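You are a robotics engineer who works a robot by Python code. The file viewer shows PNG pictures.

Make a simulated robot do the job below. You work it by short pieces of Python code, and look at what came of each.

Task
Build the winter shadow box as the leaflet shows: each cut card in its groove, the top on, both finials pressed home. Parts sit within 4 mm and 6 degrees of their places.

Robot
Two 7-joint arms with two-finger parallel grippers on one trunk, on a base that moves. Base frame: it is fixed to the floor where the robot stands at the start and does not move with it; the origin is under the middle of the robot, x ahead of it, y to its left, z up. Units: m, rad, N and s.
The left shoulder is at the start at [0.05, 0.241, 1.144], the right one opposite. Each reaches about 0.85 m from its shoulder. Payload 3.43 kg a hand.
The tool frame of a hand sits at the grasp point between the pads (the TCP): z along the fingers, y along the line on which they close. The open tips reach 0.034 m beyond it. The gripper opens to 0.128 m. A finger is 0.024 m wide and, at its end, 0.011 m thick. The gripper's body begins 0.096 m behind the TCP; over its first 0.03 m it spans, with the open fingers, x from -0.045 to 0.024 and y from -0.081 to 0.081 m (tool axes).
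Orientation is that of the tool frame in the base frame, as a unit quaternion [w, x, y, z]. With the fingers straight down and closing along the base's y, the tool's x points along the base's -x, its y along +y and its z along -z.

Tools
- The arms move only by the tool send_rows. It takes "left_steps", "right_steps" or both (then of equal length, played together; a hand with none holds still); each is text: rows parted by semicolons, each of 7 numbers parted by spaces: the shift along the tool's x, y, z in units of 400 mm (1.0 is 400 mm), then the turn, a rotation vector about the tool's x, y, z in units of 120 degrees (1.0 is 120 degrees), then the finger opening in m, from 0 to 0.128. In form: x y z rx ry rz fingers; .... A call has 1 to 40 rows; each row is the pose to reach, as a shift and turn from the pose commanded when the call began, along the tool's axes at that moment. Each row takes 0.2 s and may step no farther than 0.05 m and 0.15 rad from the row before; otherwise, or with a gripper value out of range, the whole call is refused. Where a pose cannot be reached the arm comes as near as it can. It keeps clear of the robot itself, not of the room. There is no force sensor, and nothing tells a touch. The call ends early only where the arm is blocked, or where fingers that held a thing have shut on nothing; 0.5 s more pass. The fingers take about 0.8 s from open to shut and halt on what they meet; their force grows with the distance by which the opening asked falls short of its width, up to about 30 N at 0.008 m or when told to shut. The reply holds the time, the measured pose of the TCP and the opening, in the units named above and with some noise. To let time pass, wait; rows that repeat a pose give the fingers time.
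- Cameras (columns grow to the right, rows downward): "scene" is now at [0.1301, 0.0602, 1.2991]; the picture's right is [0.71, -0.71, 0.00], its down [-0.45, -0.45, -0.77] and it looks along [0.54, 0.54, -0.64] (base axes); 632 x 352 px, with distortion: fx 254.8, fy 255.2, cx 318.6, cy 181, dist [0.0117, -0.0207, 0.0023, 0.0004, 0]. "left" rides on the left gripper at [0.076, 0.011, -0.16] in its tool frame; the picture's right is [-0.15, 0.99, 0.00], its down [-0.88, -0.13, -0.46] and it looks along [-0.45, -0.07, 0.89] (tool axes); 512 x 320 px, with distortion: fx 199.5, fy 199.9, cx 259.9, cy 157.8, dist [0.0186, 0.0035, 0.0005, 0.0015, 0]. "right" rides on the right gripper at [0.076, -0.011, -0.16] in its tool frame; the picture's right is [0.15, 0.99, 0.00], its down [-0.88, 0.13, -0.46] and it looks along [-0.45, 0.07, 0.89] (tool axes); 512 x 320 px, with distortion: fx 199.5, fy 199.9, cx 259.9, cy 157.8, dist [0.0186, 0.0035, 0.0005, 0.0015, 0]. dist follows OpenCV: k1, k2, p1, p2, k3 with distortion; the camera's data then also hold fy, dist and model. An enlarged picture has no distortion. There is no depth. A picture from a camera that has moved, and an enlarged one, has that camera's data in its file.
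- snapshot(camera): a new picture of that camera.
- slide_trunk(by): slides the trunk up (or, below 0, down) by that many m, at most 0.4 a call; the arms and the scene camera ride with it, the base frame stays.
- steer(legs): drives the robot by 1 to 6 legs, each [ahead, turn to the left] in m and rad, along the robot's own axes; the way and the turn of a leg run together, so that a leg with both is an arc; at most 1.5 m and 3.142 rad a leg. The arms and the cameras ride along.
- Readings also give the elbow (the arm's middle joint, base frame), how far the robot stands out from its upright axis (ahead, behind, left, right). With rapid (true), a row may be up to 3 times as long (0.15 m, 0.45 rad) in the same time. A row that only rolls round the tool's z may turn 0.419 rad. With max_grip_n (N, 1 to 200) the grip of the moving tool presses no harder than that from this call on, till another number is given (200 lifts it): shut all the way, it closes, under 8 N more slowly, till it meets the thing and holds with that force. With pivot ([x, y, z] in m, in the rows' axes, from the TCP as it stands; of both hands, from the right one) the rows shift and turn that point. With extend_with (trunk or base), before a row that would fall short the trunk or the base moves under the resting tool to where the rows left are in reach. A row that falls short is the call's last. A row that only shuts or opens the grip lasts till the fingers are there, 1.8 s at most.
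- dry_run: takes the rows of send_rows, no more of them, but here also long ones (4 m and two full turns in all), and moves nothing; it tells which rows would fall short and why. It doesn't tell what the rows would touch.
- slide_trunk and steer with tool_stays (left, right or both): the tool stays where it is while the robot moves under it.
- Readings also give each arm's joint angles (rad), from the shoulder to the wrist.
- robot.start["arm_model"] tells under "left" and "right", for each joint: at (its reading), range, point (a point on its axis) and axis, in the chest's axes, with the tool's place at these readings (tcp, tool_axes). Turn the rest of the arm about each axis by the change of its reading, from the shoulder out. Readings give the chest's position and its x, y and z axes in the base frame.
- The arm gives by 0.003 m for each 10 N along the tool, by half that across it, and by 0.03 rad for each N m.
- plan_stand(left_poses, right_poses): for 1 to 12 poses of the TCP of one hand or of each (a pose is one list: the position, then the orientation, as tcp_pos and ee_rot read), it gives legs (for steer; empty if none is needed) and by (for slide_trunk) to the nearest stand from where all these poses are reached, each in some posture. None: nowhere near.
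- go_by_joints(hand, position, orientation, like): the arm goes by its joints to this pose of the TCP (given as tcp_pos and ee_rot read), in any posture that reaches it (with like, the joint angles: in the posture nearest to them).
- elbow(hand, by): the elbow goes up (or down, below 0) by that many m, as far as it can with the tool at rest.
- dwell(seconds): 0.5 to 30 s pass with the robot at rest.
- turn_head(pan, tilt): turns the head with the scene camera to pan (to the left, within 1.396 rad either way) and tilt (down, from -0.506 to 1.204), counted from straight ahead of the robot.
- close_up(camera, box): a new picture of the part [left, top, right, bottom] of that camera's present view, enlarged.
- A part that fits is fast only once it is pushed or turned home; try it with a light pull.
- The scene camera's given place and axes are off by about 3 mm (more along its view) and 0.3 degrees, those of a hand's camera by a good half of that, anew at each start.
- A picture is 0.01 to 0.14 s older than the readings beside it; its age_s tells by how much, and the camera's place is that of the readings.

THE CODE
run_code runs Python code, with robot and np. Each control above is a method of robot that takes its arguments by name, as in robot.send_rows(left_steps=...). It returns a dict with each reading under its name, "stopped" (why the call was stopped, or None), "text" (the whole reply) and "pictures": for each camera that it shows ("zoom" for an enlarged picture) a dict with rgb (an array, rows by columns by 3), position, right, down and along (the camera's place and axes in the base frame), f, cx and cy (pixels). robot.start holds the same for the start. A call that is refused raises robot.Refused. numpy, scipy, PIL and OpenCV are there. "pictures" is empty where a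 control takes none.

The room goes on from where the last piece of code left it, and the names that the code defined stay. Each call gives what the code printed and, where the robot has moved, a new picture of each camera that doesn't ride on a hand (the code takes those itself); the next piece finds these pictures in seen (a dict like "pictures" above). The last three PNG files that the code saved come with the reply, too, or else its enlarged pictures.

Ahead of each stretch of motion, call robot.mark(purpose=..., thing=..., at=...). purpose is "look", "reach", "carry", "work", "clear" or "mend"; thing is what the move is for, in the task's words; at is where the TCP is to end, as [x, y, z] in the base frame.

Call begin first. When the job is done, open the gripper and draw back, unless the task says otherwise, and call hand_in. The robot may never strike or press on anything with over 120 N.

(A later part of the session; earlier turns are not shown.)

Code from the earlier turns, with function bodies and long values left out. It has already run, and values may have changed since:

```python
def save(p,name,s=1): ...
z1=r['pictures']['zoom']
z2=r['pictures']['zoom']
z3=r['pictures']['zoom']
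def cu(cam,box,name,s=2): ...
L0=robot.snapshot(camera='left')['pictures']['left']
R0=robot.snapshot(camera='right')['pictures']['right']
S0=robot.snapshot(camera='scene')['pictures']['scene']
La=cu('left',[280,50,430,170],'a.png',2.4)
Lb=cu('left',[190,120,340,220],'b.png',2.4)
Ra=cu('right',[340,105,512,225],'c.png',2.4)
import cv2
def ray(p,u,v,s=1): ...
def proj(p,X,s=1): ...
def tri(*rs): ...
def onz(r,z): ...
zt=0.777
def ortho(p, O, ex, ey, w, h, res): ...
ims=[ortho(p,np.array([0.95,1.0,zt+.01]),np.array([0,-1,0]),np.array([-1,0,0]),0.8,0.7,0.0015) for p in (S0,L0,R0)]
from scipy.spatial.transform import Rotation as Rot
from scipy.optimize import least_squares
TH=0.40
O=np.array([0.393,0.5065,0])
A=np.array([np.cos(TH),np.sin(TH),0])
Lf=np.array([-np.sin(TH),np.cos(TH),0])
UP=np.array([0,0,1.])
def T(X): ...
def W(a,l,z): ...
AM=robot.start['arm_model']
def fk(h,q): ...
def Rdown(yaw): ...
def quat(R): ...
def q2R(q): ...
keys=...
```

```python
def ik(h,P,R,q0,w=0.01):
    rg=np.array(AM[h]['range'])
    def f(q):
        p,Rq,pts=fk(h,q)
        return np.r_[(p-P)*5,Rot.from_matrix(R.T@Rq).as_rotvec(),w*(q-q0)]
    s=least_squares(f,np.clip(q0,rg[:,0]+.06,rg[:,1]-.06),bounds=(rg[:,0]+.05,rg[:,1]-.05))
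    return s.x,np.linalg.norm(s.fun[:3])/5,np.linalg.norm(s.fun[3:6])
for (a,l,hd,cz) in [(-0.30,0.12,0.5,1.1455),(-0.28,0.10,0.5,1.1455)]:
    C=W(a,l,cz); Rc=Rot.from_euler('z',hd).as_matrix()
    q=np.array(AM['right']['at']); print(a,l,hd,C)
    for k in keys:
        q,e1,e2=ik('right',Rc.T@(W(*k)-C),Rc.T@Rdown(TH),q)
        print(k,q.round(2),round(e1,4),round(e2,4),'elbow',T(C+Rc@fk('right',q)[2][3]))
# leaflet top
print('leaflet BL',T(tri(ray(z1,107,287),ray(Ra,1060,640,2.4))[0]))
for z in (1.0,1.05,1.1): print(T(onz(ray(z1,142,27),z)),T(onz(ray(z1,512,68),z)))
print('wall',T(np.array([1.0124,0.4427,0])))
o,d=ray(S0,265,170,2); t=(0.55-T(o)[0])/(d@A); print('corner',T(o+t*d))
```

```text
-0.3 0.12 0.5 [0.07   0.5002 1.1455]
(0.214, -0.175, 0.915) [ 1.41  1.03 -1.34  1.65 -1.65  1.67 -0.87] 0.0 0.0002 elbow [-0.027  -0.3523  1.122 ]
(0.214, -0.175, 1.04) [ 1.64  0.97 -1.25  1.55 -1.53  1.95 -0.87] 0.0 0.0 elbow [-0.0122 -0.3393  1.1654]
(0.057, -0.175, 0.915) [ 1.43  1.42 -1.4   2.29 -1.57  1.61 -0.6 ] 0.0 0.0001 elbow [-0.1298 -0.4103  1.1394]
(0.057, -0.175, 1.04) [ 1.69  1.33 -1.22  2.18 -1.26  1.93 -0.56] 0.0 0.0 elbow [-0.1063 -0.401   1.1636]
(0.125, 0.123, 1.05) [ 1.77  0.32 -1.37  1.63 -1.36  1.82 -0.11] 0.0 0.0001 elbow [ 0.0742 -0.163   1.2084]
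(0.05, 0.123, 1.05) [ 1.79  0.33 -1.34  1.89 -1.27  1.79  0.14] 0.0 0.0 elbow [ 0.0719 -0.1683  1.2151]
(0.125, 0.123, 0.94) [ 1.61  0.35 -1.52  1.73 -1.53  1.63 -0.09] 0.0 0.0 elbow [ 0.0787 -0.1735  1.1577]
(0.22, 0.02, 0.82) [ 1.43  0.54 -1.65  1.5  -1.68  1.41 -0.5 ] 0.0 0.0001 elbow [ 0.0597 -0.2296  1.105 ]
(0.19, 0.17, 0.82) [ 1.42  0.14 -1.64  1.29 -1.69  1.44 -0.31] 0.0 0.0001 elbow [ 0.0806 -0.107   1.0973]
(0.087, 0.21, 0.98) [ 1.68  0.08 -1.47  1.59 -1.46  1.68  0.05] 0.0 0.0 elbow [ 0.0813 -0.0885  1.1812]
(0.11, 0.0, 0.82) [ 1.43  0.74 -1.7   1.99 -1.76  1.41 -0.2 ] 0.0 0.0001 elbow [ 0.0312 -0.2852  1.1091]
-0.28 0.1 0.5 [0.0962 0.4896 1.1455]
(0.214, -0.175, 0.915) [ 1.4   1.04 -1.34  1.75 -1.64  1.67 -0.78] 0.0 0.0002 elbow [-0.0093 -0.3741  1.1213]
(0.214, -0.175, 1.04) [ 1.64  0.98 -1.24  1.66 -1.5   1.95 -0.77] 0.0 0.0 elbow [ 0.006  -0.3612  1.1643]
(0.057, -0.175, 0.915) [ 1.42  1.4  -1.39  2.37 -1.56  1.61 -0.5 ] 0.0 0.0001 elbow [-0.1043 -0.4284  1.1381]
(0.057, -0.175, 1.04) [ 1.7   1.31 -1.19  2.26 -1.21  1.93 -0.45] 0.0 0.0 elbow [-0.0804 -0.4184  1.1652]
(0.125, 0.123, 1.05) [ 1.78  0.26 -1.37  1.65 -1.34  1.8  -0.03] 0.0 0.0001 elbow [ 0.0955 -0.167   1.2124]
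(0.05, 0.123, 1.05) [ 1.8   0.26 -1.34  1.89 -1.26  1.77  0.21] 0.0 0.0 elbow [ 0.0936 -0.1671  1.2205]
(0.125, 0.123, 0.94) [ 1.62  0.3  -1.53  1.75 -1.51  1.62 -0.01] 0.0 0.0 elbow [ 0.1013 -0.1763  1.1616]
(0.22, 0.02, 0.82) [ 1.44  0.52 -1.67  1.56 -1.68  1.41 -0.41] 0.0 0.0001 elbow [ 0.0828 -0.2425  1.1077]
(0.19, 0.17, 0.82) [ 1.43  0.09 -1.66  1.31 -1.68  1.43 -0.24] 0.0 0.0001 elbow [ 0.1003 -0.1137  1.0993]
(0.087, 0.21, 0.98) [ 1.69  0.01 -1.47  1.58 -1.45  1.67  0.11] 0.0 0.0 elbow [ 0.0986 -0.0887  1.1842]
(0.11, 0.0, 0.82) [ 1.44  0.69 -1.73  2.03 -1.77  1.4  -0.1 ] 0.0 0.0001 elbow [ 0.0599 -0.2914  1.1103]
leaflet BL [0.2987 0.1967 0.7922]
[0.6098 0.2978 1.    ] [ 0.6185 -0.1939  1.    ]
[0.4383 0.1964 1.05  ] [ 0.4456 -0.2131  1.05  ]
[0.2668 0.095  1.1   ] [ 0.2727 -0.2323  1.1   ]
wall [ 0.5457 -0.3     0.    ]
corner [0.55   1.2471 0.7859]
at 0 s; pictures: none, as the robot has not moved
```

```python
def arc(s,leg):
    x,y,h=s; d,t=leg
    if abs(t)<1e-9: return np.array([x+d*np.cos(h),y+d*np.sin(h),h])
    r=d/t; return np.array([x+r*(np.sin(h+t)-np.sin(h)),y-r*(np.cos(h+t)-np.cos(h)),h+t])
s0=np.array([-0.001,0,0.002]); goal=np.r_[W(-0.305,0.12,0)[:2],0.5]
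def legs_of(v): return [[0.06,v[0]],[v[1],0.0],[0.08,goal[2]-s0[2]-v[0]]]
def f(v):
    s=s0
    for l in legs_of(v): s=arc(s,l)
    return (s-goal)[:2]
v=least_squares(f,[1.5,0.4]).x; legs=[[float(a),float(b)] for a,b in legs_of(v)]; print(legs)
endR=np.r_[goal[:2],0]+Rot.from_euler('z',goal[2]).apply([0.367,0.057,1.113])
robot.mark(purpose='reach',thing='the night-sky card (stand at the table)',at=[float(x) for x in endR])
r=robot.steer(legs=legs); print(r['text'])
r=robot.turn_head(pan=-0.38,tilt=0.88); print(r['text'])
```

```text
[[0.06, 1.592362919021733], [0.3939208790688416, 0.0], [0.08, -1.094362919021733]]
time: 9.2
left_tcp_pos: [0.12, 1.0916, 1.1187]
left_ee_rot: [0.001, -0.263, 0.965, 0.0]
left_grip_width: 0.1279
left_joint angles: [0.079, 2.154, 0.082, 1.676, 2.168, -1.658, 0.134]
left_elbow: [-0.1472, 0.9618, 1.313]
right_tcp_pos: [0.3433, 0.7388, 1.114]
right_ee_rot: [-0.001, -0.262, 0.965, 0.0]
right_grip_width: 0.1281
right_joint angles: [1.815, -0.023, -1.173, 1.454, -1.354, 1.979, -1.571]
right_elbow: [0.4679, 0.4918, 1.2254]
trunk travel left (down, up): [-0.315, 0.086]
robot x, y, heading: [0.0562, 0.5025, 0.532]
stands out: [0.418, 0.28, 0.564, 0.297]
chest position: [0.0553, 0.502, 1.1424]
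chest axes: [[0.8621, 0.5067, 0.0003], [-0.5067, 0.8621, -0.0002], [-0.0004, 0.0, 1.0]]
head pan, tilt: [0.787, 0.696]
time: 11.0
left_tcp_pos: [0.1213, 1.0912, 1.1195]
left_ee_rot: [0.001, -0.263, 0.965, 0.0]
left_grip_width: 0.1279
left_joint angles: [0.079, 2.154, 0.082, 1.674, 2.168, -1.658, 0.134]
left_elbow: [-0.1472, 0.9618, 1.313]
right_tcp_pos: [0.3438, 0.7388, 1.1139]
right_ee_rot: [-0.001, -0.262, 0.965, 0.0]
right_grip_width: 0.1281
right_joint angles: [1.815, -0.023, -1.173, 1.456, -1.354, 1.979, -1.571]
right_elbow: [0.4679, 0.4918, 1.2254]
trunk travel left (down, up): [-0.315, 0.086]
robot x, y, heading: [0.0563, 0.5026, 0.532]
stands out: [0.418, 0.28, 0.564, 0.297]
chest position: [0.0557, 0.5021, 1.1423]
chest axes: [[0.8623, 0.5064, 0.0], [-0.5064, 0.8623, 0.0], [0.0, 0.0, 1.0]]
head pan, tilt: [-0.379, 0.88]
at 11 s; pictures: scene
```

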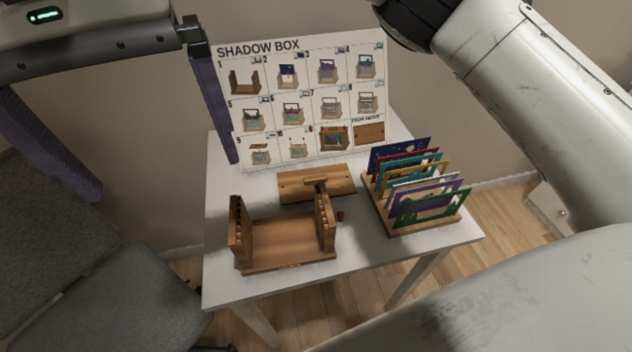

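```python
st1=r
S1=robot.snapshot(camera='scene')['pictures']['scene']
R1=robot.snapshot(camera='right')['pictures']['right']; save(R1,'a.png',2)
L1=robot.snapshot(camera='left')['pictures']['left']; save(L1,'b.png',2)
S1t=cu('scene',[190,120,490,300],'c.png',2)
```

```text
at 11 s; pictures: a.png, b.png, c.png
```

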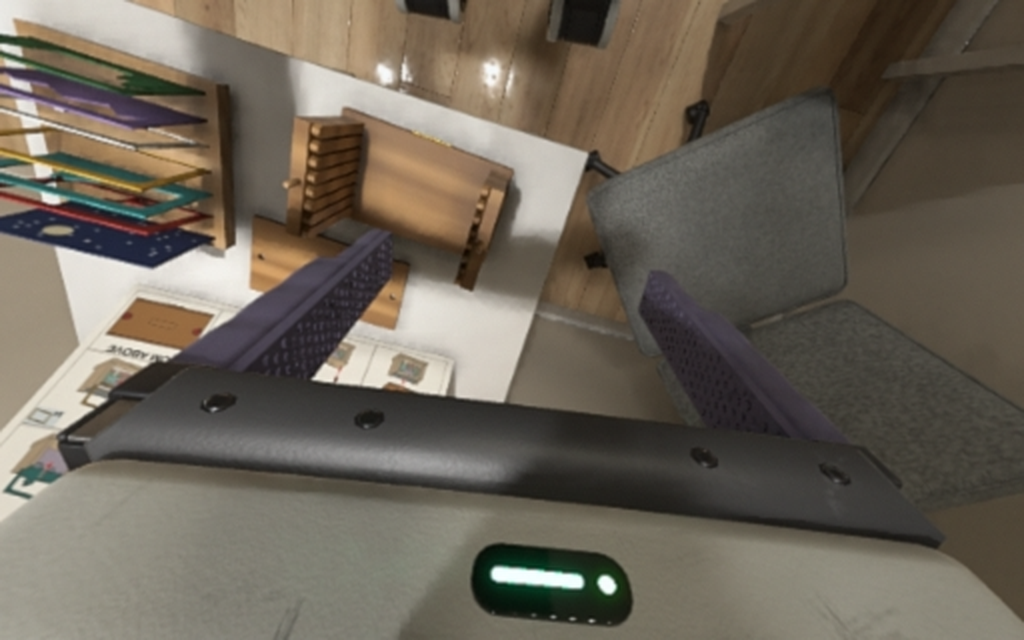

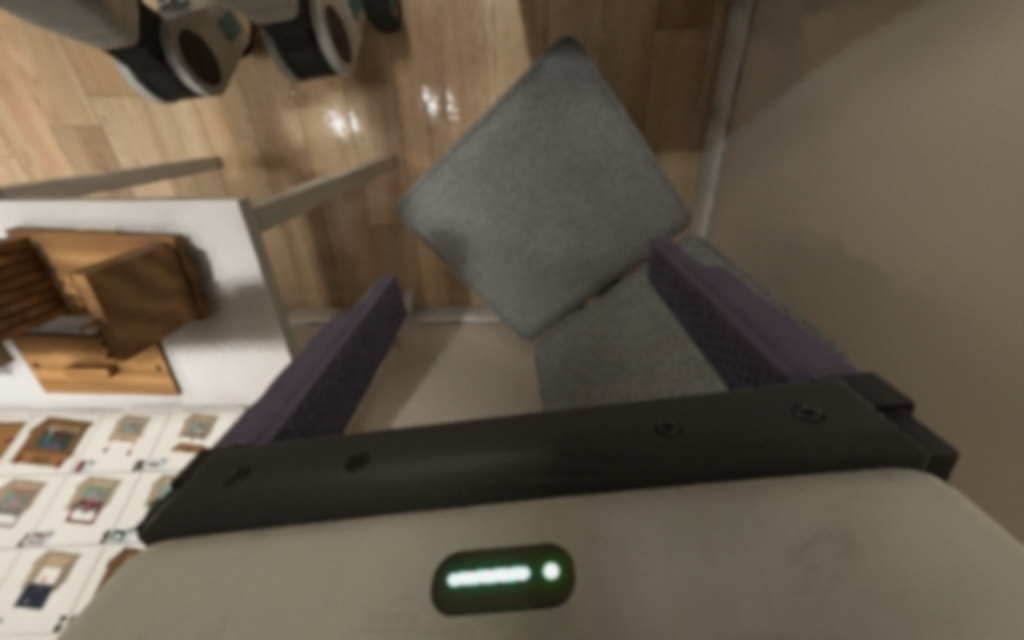

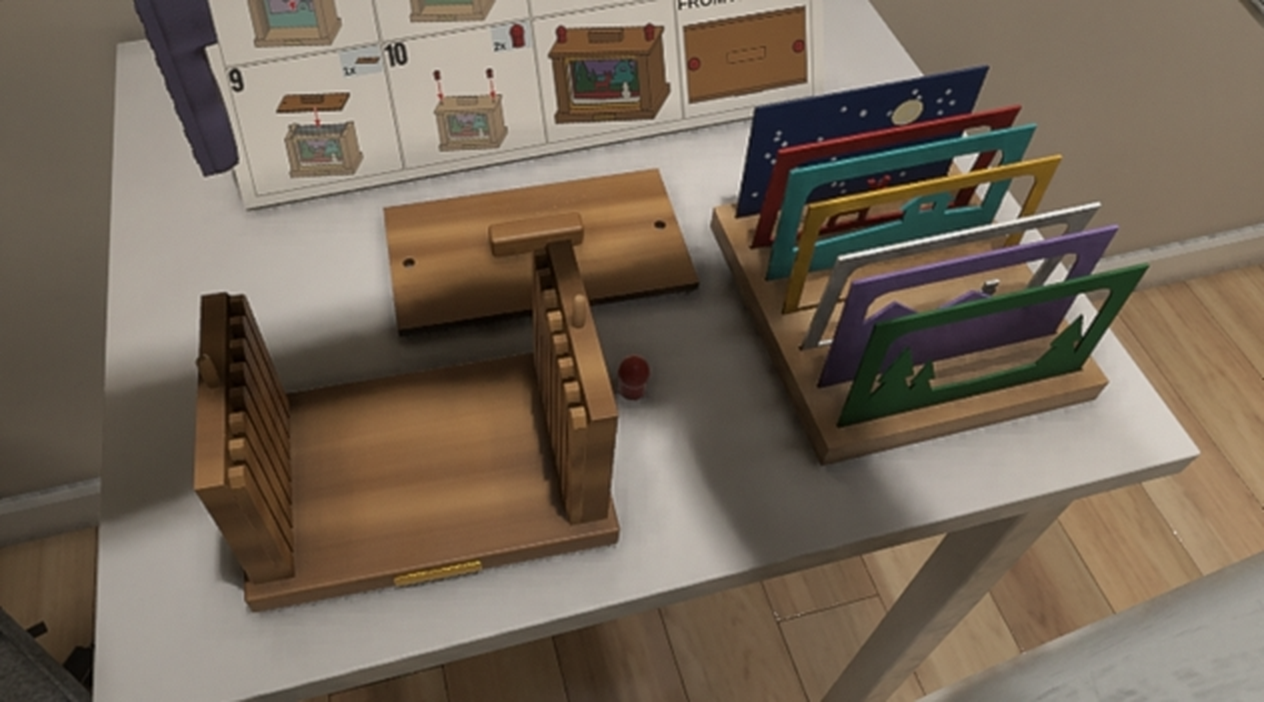

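```python
L1a=cu('left',[0,110,120,200],'a.png',2.4)
R1a=cu('right',[135,48,265,150],'b.png',2.4)
S1a=cu('scene',[220,172,350,282],'c.png',2)
```

```text
at 11 s; pictures: a.png, b.png, c.png
```

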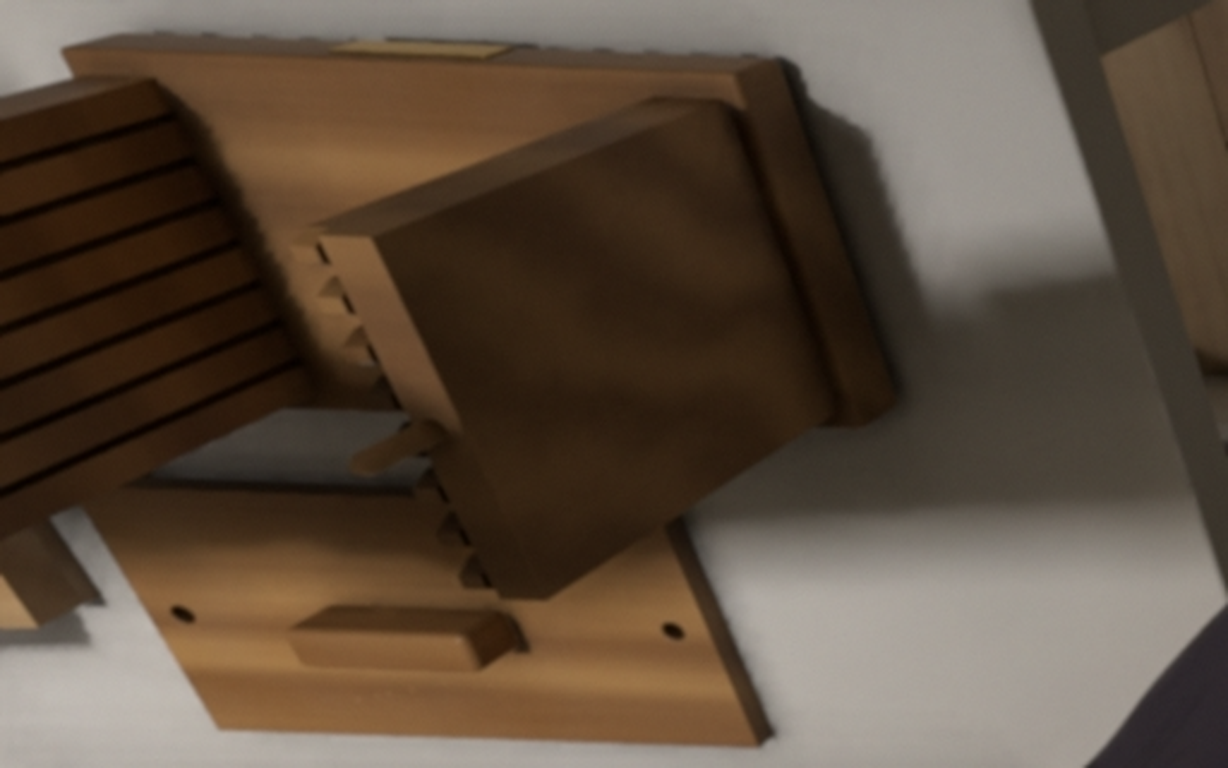

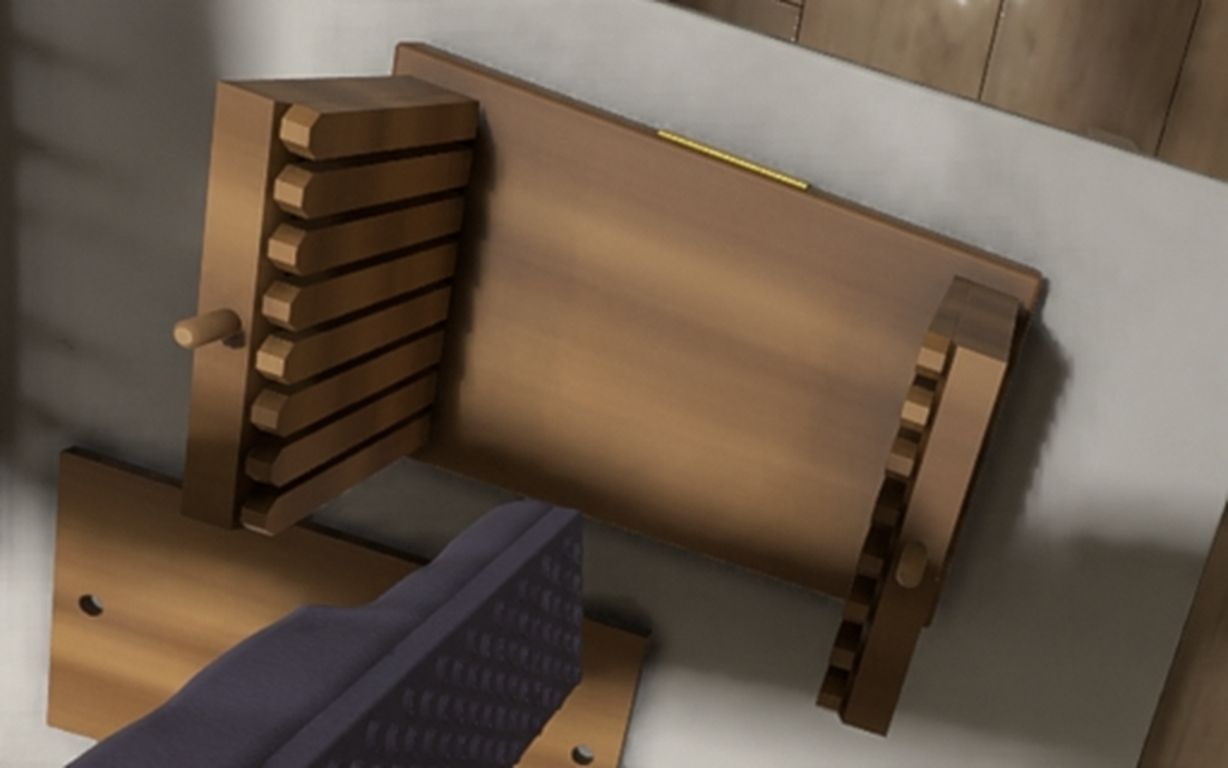

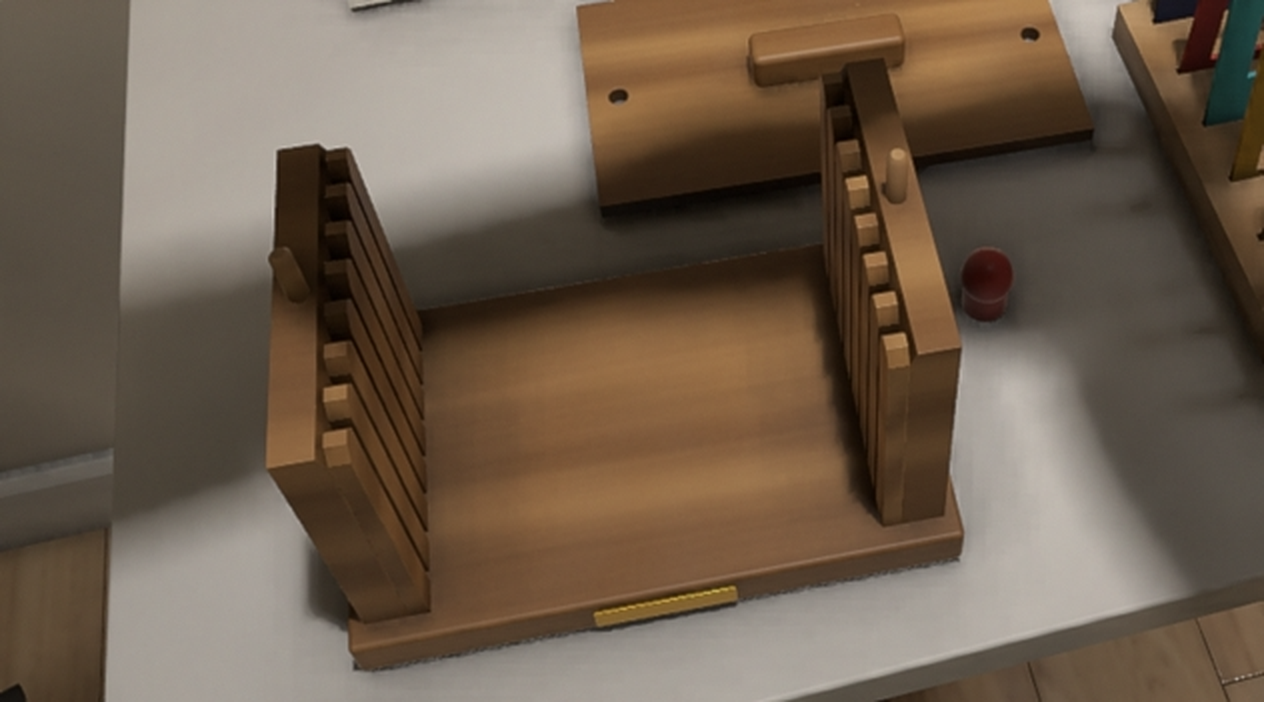

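```python
S1b=cu('scene',[355,130,480,240],'a.png',2)
R1b=cu('right',[0,10,125,140],'b.png',2.4)
S1c=cu('scene',[310,112,395,158],'c.png',2)
```

```text
at 11 s; pictures: a.png, b.png, c.png
```

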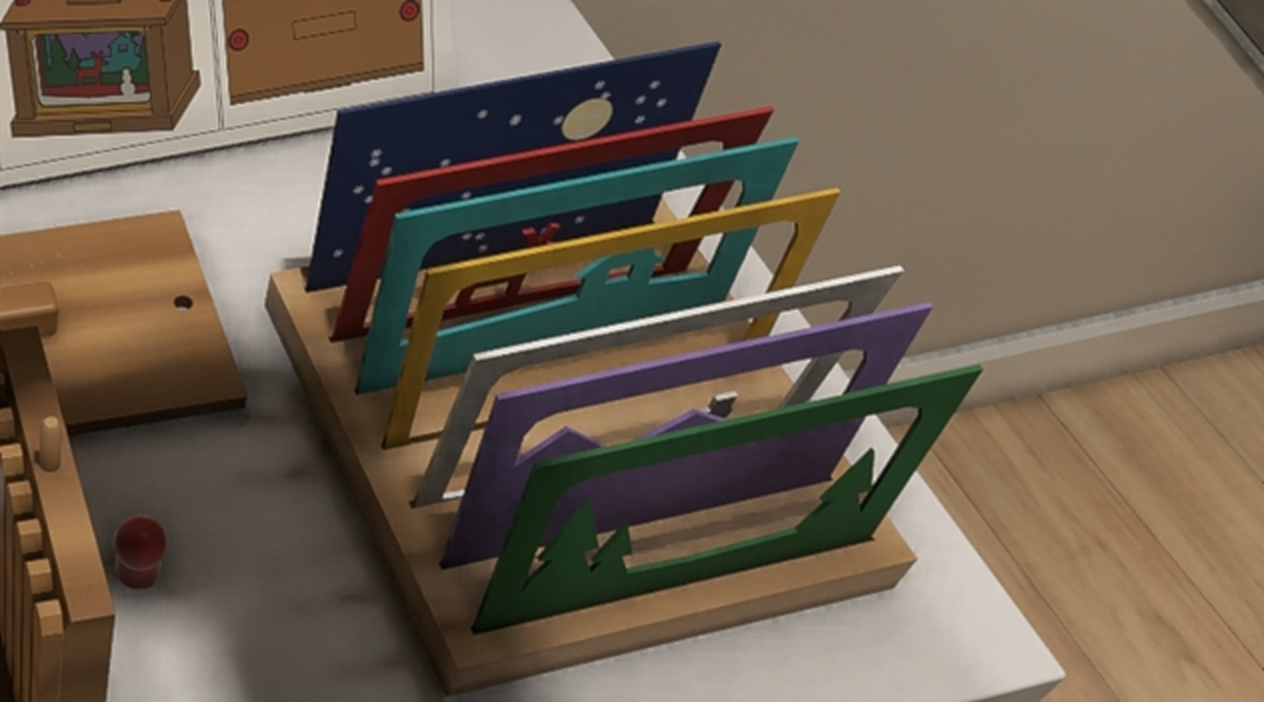

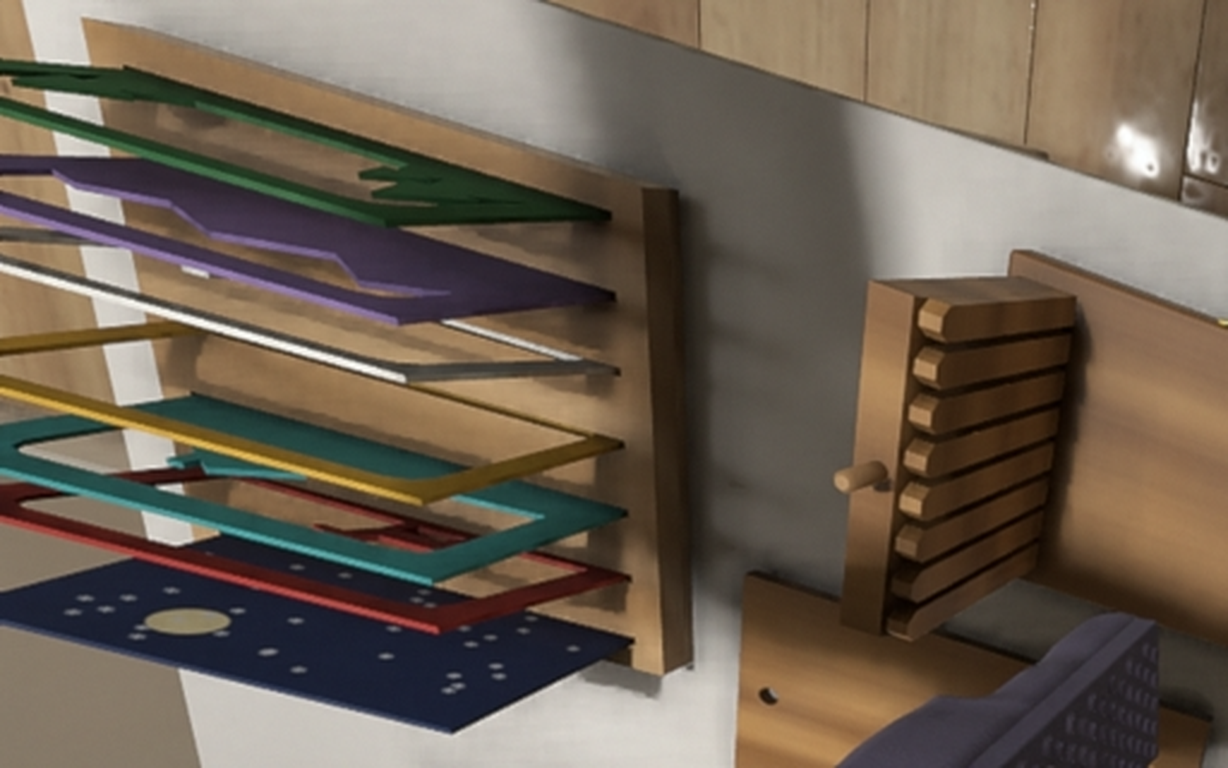

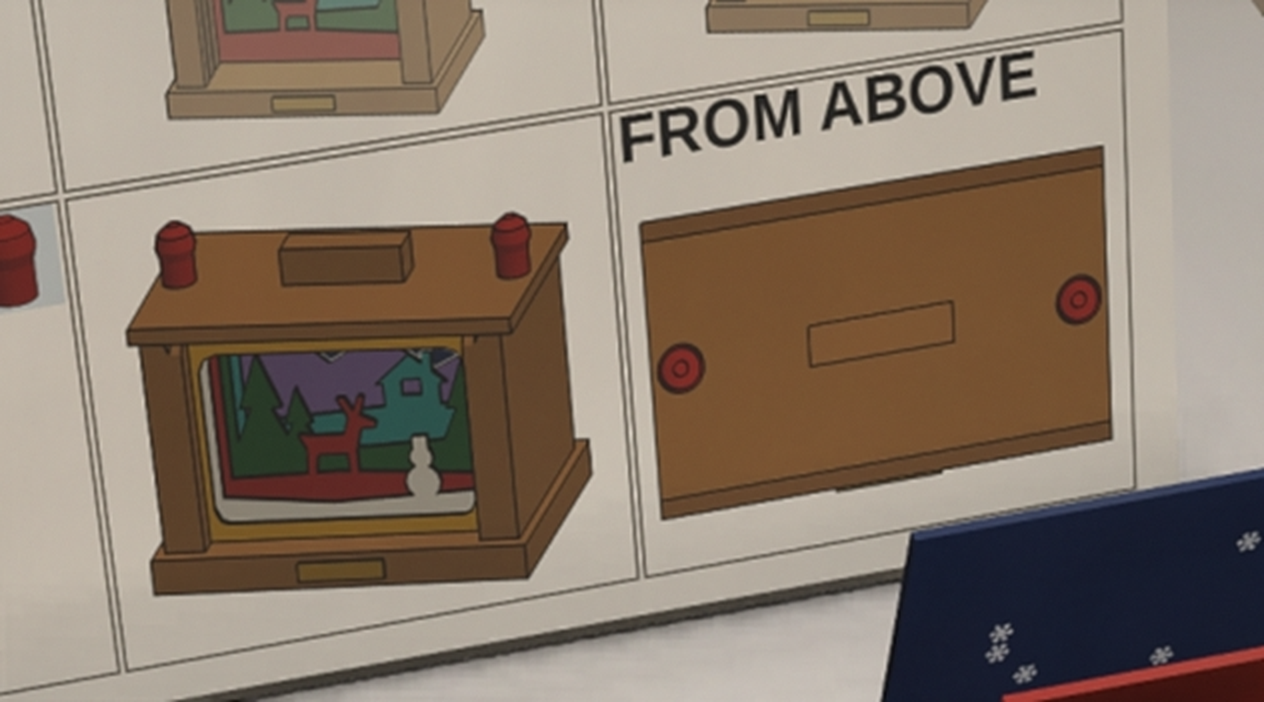

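```python
# observations: (picture, cam, scale, name, u, v)
OBS=[]
def add(p,cam,s,d,w=1.0):
    for n,(u,v) in d.items(): OBS.append((p,cam,s,n,u,v,w))
add(R1a,'right',2.4,dict(RFO=(219,82),RFI=(276,103),RBI=(232,527),RBO=(182,513),LFI=(955,344),LFO=(1007,364),LBO=(886,736),LBI=(841,720),holeR=(91,604),holeL=(582,754),pegR=(184,336),pegL=(908,573)))
add(S1a,'scene',2,dict(LBO=(277,150),LBI=(322,144),LFI=(315,461),LFO=(267,468),RBI=(845,64),RBO=(884,59),RFO=(960,348),RFI=(918,353),holeL=(618,96),holeR=(1029,34),pegR=(898,154),pegL=(278,253)))
add(L1a,'left',2.4,dict(LFI=(319,236),LFO=(373,238),LBO=(548,598),LBI=(498,596),holeR=(182,613),holeL=(673,630)))
add(La,'left',2.4,dict(LFO=(908,171),LFI=(862,193),LBO=(971,486),LBI=(928,501),fin1=(239,605)))
add(Lb,'left',2.4,dict(holeR=(848,468),greenL=(503,328),greenR=(99,543),yellowL=(640,519),whiteL=(580,432),whiteR=(181,636),purpleL=(552,396),purpleR=(149,601),tealL=(682,577),redL=(707,611)))
add(Ra,'right',2.4,dict(RFO=(1101,338),RBO=(1005,587),RBI=(1041,583),holeL=(882,562),fin1=(677,411),greenL=(594,466),yellowL=(574,638),whiteL=(584,562),purpleL=(588,526)))
add(S1b,'scene',2,dict(navyL=(338,111),navyR=(720,43),redL=(378,182),redR=(773,109),tealL=(397,215),tealR=(797,140),yellowL=(427,271),yellowR=(838,190),whiteL=(475,356),whiteR=(902,269),purpleL=(497,397),purpleR=(931,305),greenL=(537,465),greenR=(981,368),fin1=(140,541)))
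add(R1b,'right',2.4,dict(greenL=(388,224),purpleL=(398,322),whiteL=(406,379),yellowL=(422,502),tealL=(433,583),redL=(439,632),navyL=(453,732)))
add(z3,'scene',1,dict(greenL=(224,154),greenR=(423,204),yellowL=(262,97),navyL=(295,50),navyR=(468,86)),0.5)
def corr(p,e):
    Rm=np.stack([p['right'],p['down'],p['along']],1)
    U,_,Vt=np.linalg.svd(Rm); Rm=U@Vt
    R2=Rm@Rot.from_rotvec(e[3:]).as_matrix()
    q=dict(p); q['position']=p['position']+Rm@e[:3]; q['right'],q['down'],q['along']=R2.T
    return q
def boxpt(b,v,u,z):
    c,s=np.cos(b[3]),np.sin(b[3]); return np.array([b[0]+v*c-u*s,b[1]+v*s+u*c,b[2]+z])
def modelpt(n,b):
    if n[:3]=='peg': return boxpt(b,0,(1 if n[3]=='L' else -1)*b[7],b[8])
    return boxpt(b,(1 if n[1]=='B' else -1)*b[6],(1 if n[0]=='L' else -1)*(b[4] if n[2]=='O' else b[5]),0)
def isbox(n): return n[:3]=='peg' or (len(n)==3 and n.isupper())
CAMS=['scene','left','right']
def bundle(show=True):
    global CE,BOX,PTS
    free=sorted({o[3] for o in OBS if not isbox(o[3])})
    free=[n for n in free if sum(o[3]==n for o in OBS)>1]
    obs=[o for o in OBS if isbox(o[3]) or o[3] in free]
    views=sorted({tuple(o[0]['position']) for o in obs})
    P0=[tri(*[ray(o[0],o[4],o[5],o[2]) for o in obs if o[3]==n])[0] for n in free]
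    x0=np.r_[np.zeros(18),[0.425,0.654,0.905,0.33,0.088,0.076,0.045,0.082,0.02],np.ravel(P0),np.zeros(6*len(views))]
    nv=27+3*len(free)
    def res(x,det=False):
        ce={c:x[6*i:6*i+6] for i,c in enumerate(CAMS)}; b=x[18:27]; P=dict(zip(free,x[27:nv].reshape(-1,3))); V=dict(zip(views,x[nv:].reshape(-1,6)))
        out=[];cache={}
        for p,cam,s,n,u,v,w in obs:
            if id(p) not in cache: cache[id(p)]=corr(p,ce[cam]+V[tuple(p['position'])])
            X=modelpt(n,b) if isbox(n) else P[n]
            out.append((proj(cache[id(p)],X,s)[0]-[u,v])/s/0.6*w)
        if det: return out,ce,b,P,V
        pr=[ce[c]/(np.array([.002,.002,.003,.004,.004,.004])*(1 if c=='scene' else .6)) for c in CAMS]
        pv=[V[k]/np.array([.0005]*3+[.001]*3) for k in views]
        return np.r_[np.ravel(out),np.ravel(pr),np.ravel(pv)]
    s=least_squares(res,x0,x_scale=0.001,loss='soft_l1',f_scale=2)
    out,CE,BOX,PTS,V=res(s.x,True)
    if show:
        print('rms',np.sqrt(np.mean(np.square(out))))
        for o,e in zip(obs,out):
            if np.linalg.norm(e)>2.5: print('  out',o[1],o[3],o[4:6],e)
        for c in CAMS: print(c,CE[c])
        for k in V: print(np.array(k),V[k])
        print('box',BOX,T(BOX[:3]))
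        for n in PTS: print(n,T(PTS[n]))
bundle()
```

```text
rms 0.552719392360952
scene [-0.0008 -0.0003 -0.004  -0.0033 -0.0011  0.002 ]
left [-0.0008 -0.0009 -0.001  -0.0023 -0.001   0.0013]
right [-0.0004  0.0011  0.0032 -0.      0.0007 -0.0026]
[0.049  1.0625 1.2794] [ 0.0001  0.     -0.     -0.0004  0.0001 -0.0001]
[0.1301 0.0602 1.2991] [-0.      0.      0.      0.0001 -0.      0.0001]
[0.1923 0.5487 1.2843] [-0.     -0.     -0.0001 -0.0003 -0.      0.0001]
[0.278  0.4872 1.2785] [-0.0002 -0.0002 -0.      0.0001 -0.0003  0.0003]
[0.2849 0.6898 1.2741] [-0.0002  0.0001  0.0002  0.0001 -0.0001 -0.0001]
[0.292  0.0459 1.2724] [ 0.0001  0.0001 -0.     -0.0001  0.0002 -0.0003]
box [0.4238 0.6537 0.9063 0.3439 0.0896 0.0775 0.0502 0.0827 0.0203] [0.0857 0.1235 0.9063]
fin1 [ 0.1124 -0.0028  0.7991]
greenL [ 0.0561 -0.1016  0.8895]
greenR [ 0.055  -0.2503  0.8904]
holeL [0.2318 0.1093 0.7873]
holeR [ 0.2218 -0.0555  0.7877]
navyL [ 0.213  -0.1017  0.8895]
navyR [ 0.2115 -0.251   0.8903]
purpleL [ 0.0821 -0.1013  0.8901]
purpleR [ 0.0807 -0.2502  0.891 ]
redL [ 0.177  -0.1017  0.8897]
tealL [ 0.1607 -0.1017  0.8898]
whiteL [ 0.098  -0.1012  0.8902]
whiteR [ 0.0976 -0.2514  0.8896]
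yellowL [ 0.1346 -0.1014  0.8901]
at 11 s; pictures: none, as the robot has not moved
```

```python
F1=cu('right',[150,100,235,160],'a.png',2.4)
F2=cu('right',[295,120,380,180],'b.png',2.4)
F3=cu('scene',[170,60,290,180],'c.png',2)
for p in (F1,F2): print({k:v for k,v in p.items() if k!='rgb'})
print(robot.snapshot(camera='right')['text'])
```

```text
{'position': array([0.2849, 0.6898, 1.2741]), 'right': array([-0.6277,  0.7785,  0.002 ]), 'down': array([0.6934, 0.5579, 0.456 ]), 'along': array([ 0.3539,  0.2876, -0.89  ]), 'f': 1068.1, 'cx': 615.8, 'cy': 308.3, 'age_s': 0.037}
{'position': array([0.2849, 0.6898, 1.2741]), 'right': array([-0.6277,  0.7785,  0.002 ]), 'down': array([0.6934, 0.5579, 0.456 ]), 'along': array([ 0.3539,  0.2876, -0.89  ]), 'f': 1068.1, 'cx': -156.3, 'cy': 201.5, 'age_s': 0.037}
taken
at 11 s; pictures: a.png, b.png, c.png
```

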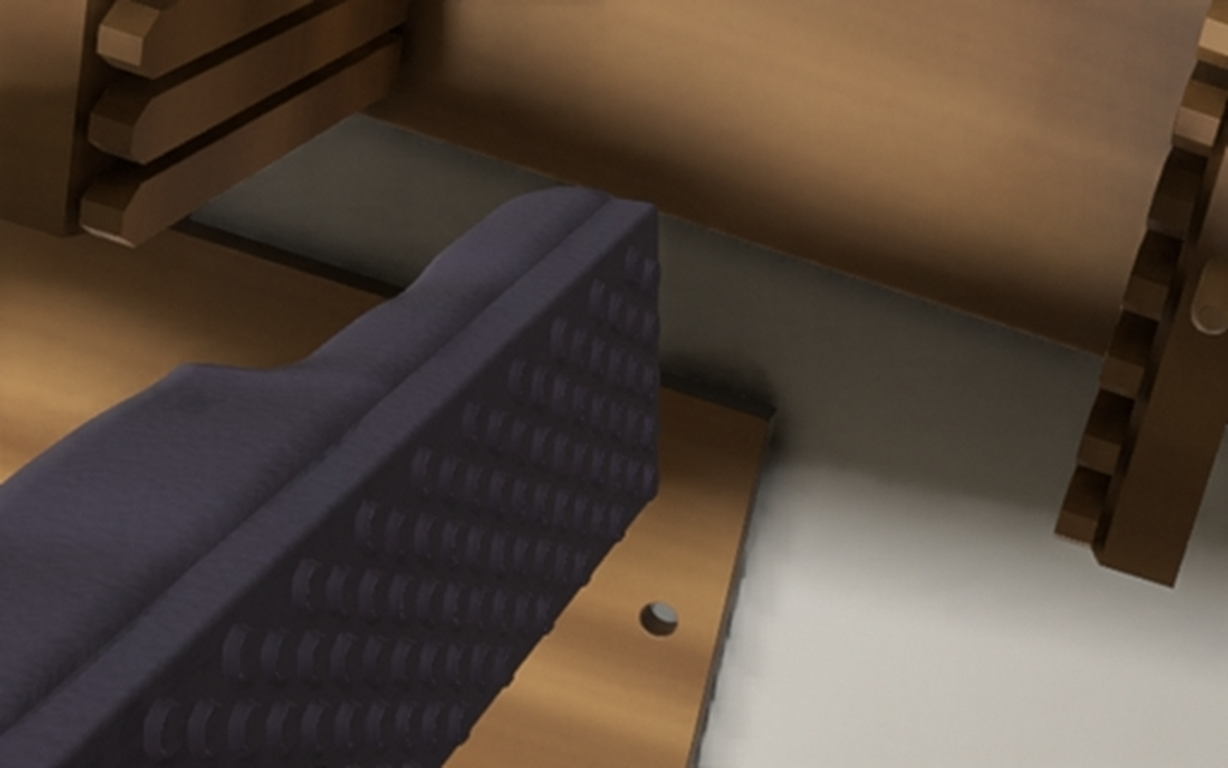

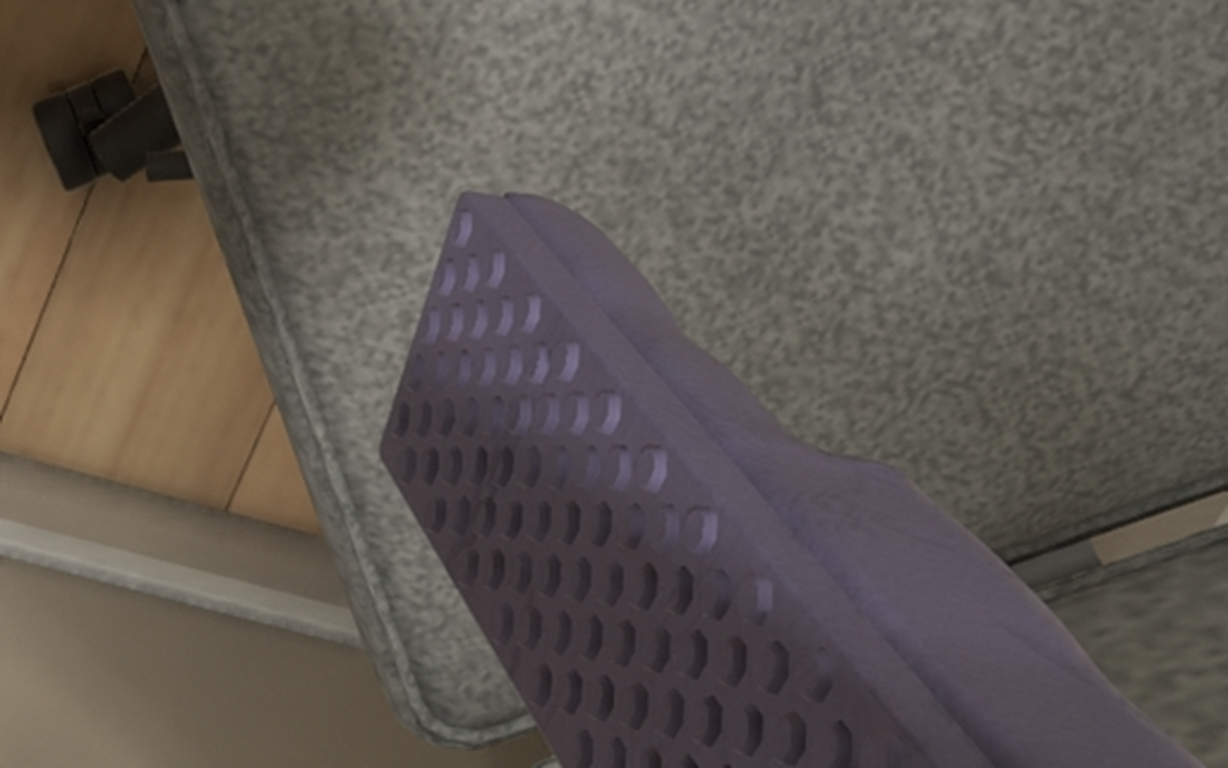

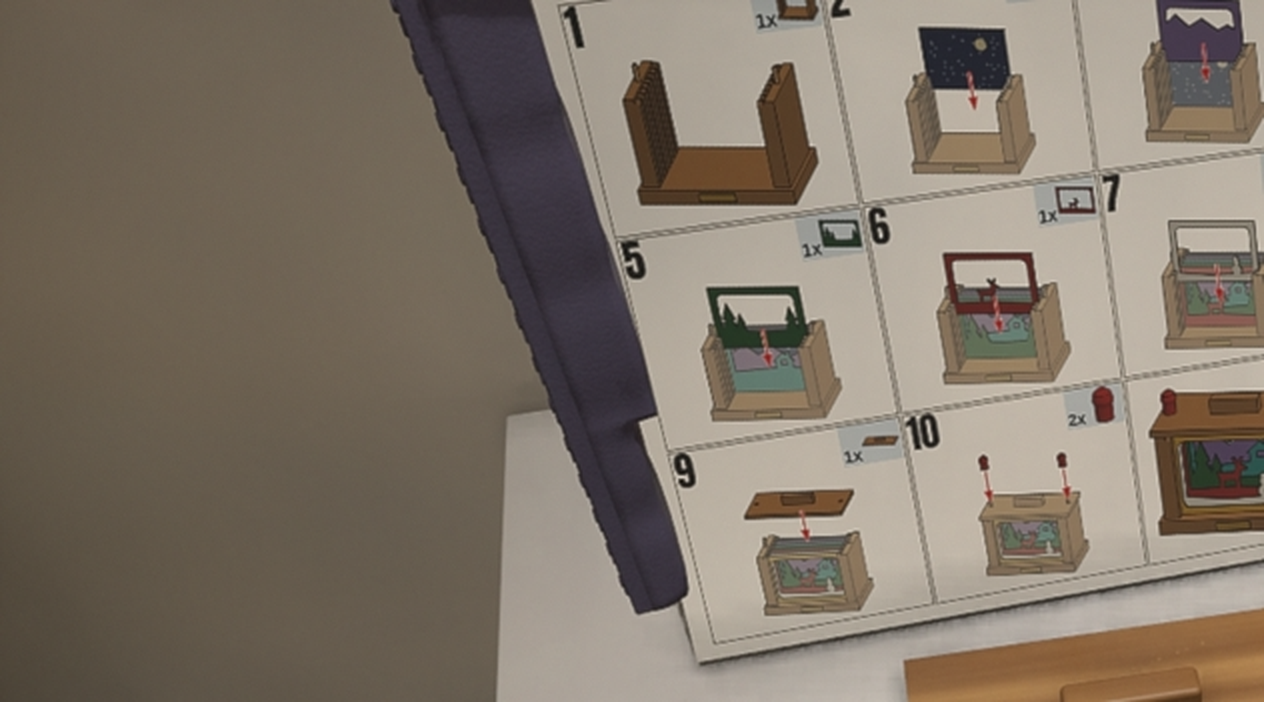

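```python
_r=np.array([0.1452,0.9894,0]); _a=np.array([-0.4522,0.0664,0.8895]); _r/=np.linalg.norm(_r); _a-=_r*(_a@_r); _a/=np.linalg.norm(_a)
MR=np.stack([_r,np.cross(_a,_r),_a],1); MP=np.array([0.076,-0.01115,-0.160])
def handpose(p):
    Rm=np.stack([p['right'],p['down'],p['along']],1); U,_,Vt=np.linalg.svd(Rm); R=U@Vt@MR.T
    return p['position']-R@MP,R
P,R=handpose(R1); print(P,quat(R),st1['right_tcp_pos'],st1['right_ee_rot']); print(handpose(R0))
def toolray(p,u,v,s,e=None):
    P,R=handpose(p); o,d=ray(corr(p,CE['right'] if e is None else e),u,v,s); return R.T@(o-P),R.T@d
for e in (np.zeros(6),CE['right']):
    print([onz(toolray(p,u,v,2.4,e),0.034) for p,u,v in [(F1,657,205),(F1,657,492),(F2,463,192),(F2,380,455)]])
o,d=ray(corr(F3,CE['scene']),639,613,2)
print('tip',tri((R.T@(o-P),R.T@d),toolray(F1,657,205,2.4)))
```

```text
[0.3444 0.7381 1.114 ] [-0.000923714397003519, -0.26328036034619307, 0.9647186807578894, 0.000682352144562993] [0.3438, 0.7388, 1.1139] [-0.001, -0.262, 0.965, 0.0]
(array([0.3679, 0.0572, 1.1124]), array([[-1.    , -0.0012, -0.0006],
       [-0.0012,  1.    ,  0.0004],
       [ 0.0006,  0.0004, -1.    ]]))
[array([ 0.014 , -0.0659,  0.034 ]), array([-0.0099, -0.0658,  0.034 ]), array([0.0133, 0.0661, 0.034 ]), array([-0.0106,  0.0661,  0.034 ])]
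[array([ 0.0121, -0.0651,  0.034 ]), array([-0.0114, -0.0651,  0.034 ]), array([0.0118, 0.0652, 0.034 ]), array([-0.0118,  0.0652,  0.034 ])]
tip (array([ 0.0119, -0.0655,  0.0343]), array([0.0003, 0.0003]))
at 11 s; pictures: none, as the robot has not moved
```

```python
from scipy.spatial.transform import Slerp
GRIP=0.128
def cur():
    return handpose(robot.snapshot(camera='right')['pictures']['right'])
def polypath(pts,rad):
    pts=[np.array(p,float) for p in pts]; out=[pts[0]]
    if np.isscalar(rad): rad=[rad]*len(pts)
    for i in range(1,len(pts)-1):
        d0=pts[i-1]-pts[i]; d1=pts[i+1]-pts[i]; n0,n1=np.linalg.norm(d0),np.linalg.norm(d1)
        rr=rad[i-1]; r0,r1=(rr,rr) if np.isscalar(rr) else rr
        a=pts[i]+d0/n0*min(r0,n0*(1 if i==1 else .5)); b=pts[i]+d1/n1*min(r1,n1*(1 if i==len(pts)-2 else .5))
        for t in np.linspace(0,1,25): out.append((1-t)**2*a+2*t*(1-t)*pts[i]+t*t*b)
    out.append(pts[-1]); out=np.array(out)
    s=np.r_[0,np.cumsum(np.linalg.norm(np.diff(out,axis=0),axis=1)+1e-12)]
    return (lambda f: np.array([np.interp(f*s[-1],s,out[:,k]) for k in range(3)])),s[-1]
def ease(t): return 0.5-0.5*np.cos(np.pi*t)
def seg(P0,R0,pts,R1,g0,g1,v=0.2,w=0.68,rad=0.04,n=None,rotspan=(0,1),gspan=(0,0.8)):
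    f,Ln=polypath([P0]+list(pts),rad)
    ang=Rot.from_matrix(R0.T@R1).magnitude()
    if n is None: n=int(max(2,np.ceil(Ln*1.571/v/0.2),np.ceil(ang/(rotspan[1]-rotspan[0])*1.571/w/0.2)))
    sl=Slerp([0,1],Rot.from_matrix([R0,R1])); out=[]
    for i in range(1,n+1):
        e=ease(i/n)
        out.append((f(e),sl(np.clip((e-rotspan[0])/(rotspan[1]-rotspan[0]),0,1)).as_matrix(),g0+(g1-g0)*np.clip((i/n-gspan[0])/(gspan[1]-gspan[0]),0,1)))
    return out
def rowtext(P0,R0,poses):
    return '; '.join(' '.join('%.6f'%x for x in np.r_[R0.T@(P-P0)/0.4,Rot.from_matrix(R0.T@R).as_rotvec()/(2*np.pi/3),g]) for P,R,g in poses)
def report(r,Pt=None,Rt=None):
    P,R=cur()
    print('t',r['time'],'stopped',r['stopped'],'TCP',T(P),'grip',r['right_grip_width'],'chest z',r['chest position'][2],'q',r['right_joint angles'])
    if Pt is not None: print('   err mm',(T(P)-T(Pt))*1000,'rot',Rot.from_matrix(Rt.T@R).as_rotvec())
def play(P0,R0,poses,**kw):
    global GRIP,last
    last=robot.send_rows(right_steps=rowtext(P0,R0,poses),**kw); GRIP=poses[-1][2]
    report(last,poses[-1][0],poses[-1][1]); return last
def mark(p,t,at): robot.mark(purpose=p,thing=t,at=[float(x) for x in at])
RK=Rdown(TH-0.0074)
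P0,R0_=cur()
tgt=W(0.2065,-0.1763,0.949)
poses=seg(P0,R0_,[tgt+[0,0,0.09],tgt],RK,0.128,0.024,rad=[(0.2,0.08)])
print(len(poses),robot.dry_run(right_steps=rowtext(P0,R0_,poses))['text'])
mark('reach','night-sky card',tgt)
r=play(P0,R0_,poses); print(r['text'], r['pictures'].keys())
R2=robot.snapshot(camera='right')['pictures']['right']; save(R2,'a.png',2)
```

```text
20 every row is in reach
t 15.4 stopped None TCP [ 0.2054 -0.1769  0.9478] grip 0.0239 chest z 1.1421 q [1.747, 1.091, -1.677, 1.642, -1.487, 1.62, -0.876]
   err mm [-1.0893 -0.5897 -1.2113] rot [ 0.0031 -0.0016  0.0066]
time: 15.4
left_tcp_pos: [0.1213, 1.0912, 1.1195]
left_ee_rot: [0.001, -0.263, 0.965, 0.0]
left_grip_width: 0.1279
left_joint angles: [0.079, 2.154, 0.082, 1.674, 2.168, -1.658, 0.134]
left_elbow: [-0.1472, 0.9618, 1.313]
right_tcp_pos: [0.6505, 0.4241, 0.9486]
right_ee_rot: [0.001, 0.559, 0.829, -0.003]
right_grip_width: 0.0239
right_joint angles: [1.747, 1.091, -1.677, 1.642, -1.487, 1.62, -0.876]
right_elbow: [0.4923, 0.1703, 1.1692]
right joints allow a turn about the tool's z of: [3.84, -2.094]
trunk travel left (down, up): [-0.315, 0.086]
robot x, y, heading: [0.0563, 0.5026, 0.532]
stands out: [0.542, 0.28, 0.564, 0.57]
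chest position: [0.0557, 0.502, 1.1421]
chest axes: [[0.8623, 0.5064, 0.0], [-0.5064, 0.8623, 0.0], [0.0, 0.0, 1.0]]
head pan, tilt: [-0.379, 0.88] dict_keys([])
at 15 s; pictures: scene, a.png
```

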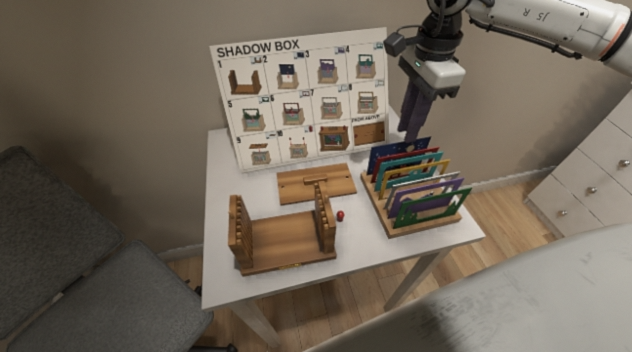

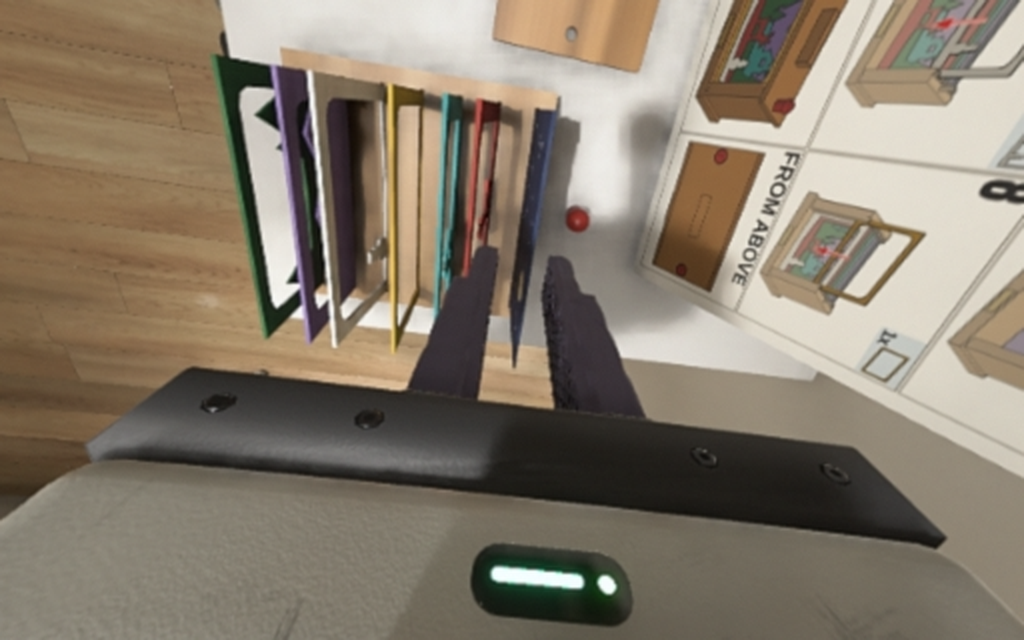

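```python
R2a=cu('right',[100,12,200,75],'a.png',2.4)
R2b=cu('right',[205,5,330,125],'b.png',2.4)
R2c=cu('right',[125,110,290,195],'c.png',2.4)
```

```text
at 15 s; pictures: a.png, b.png, c.png
```

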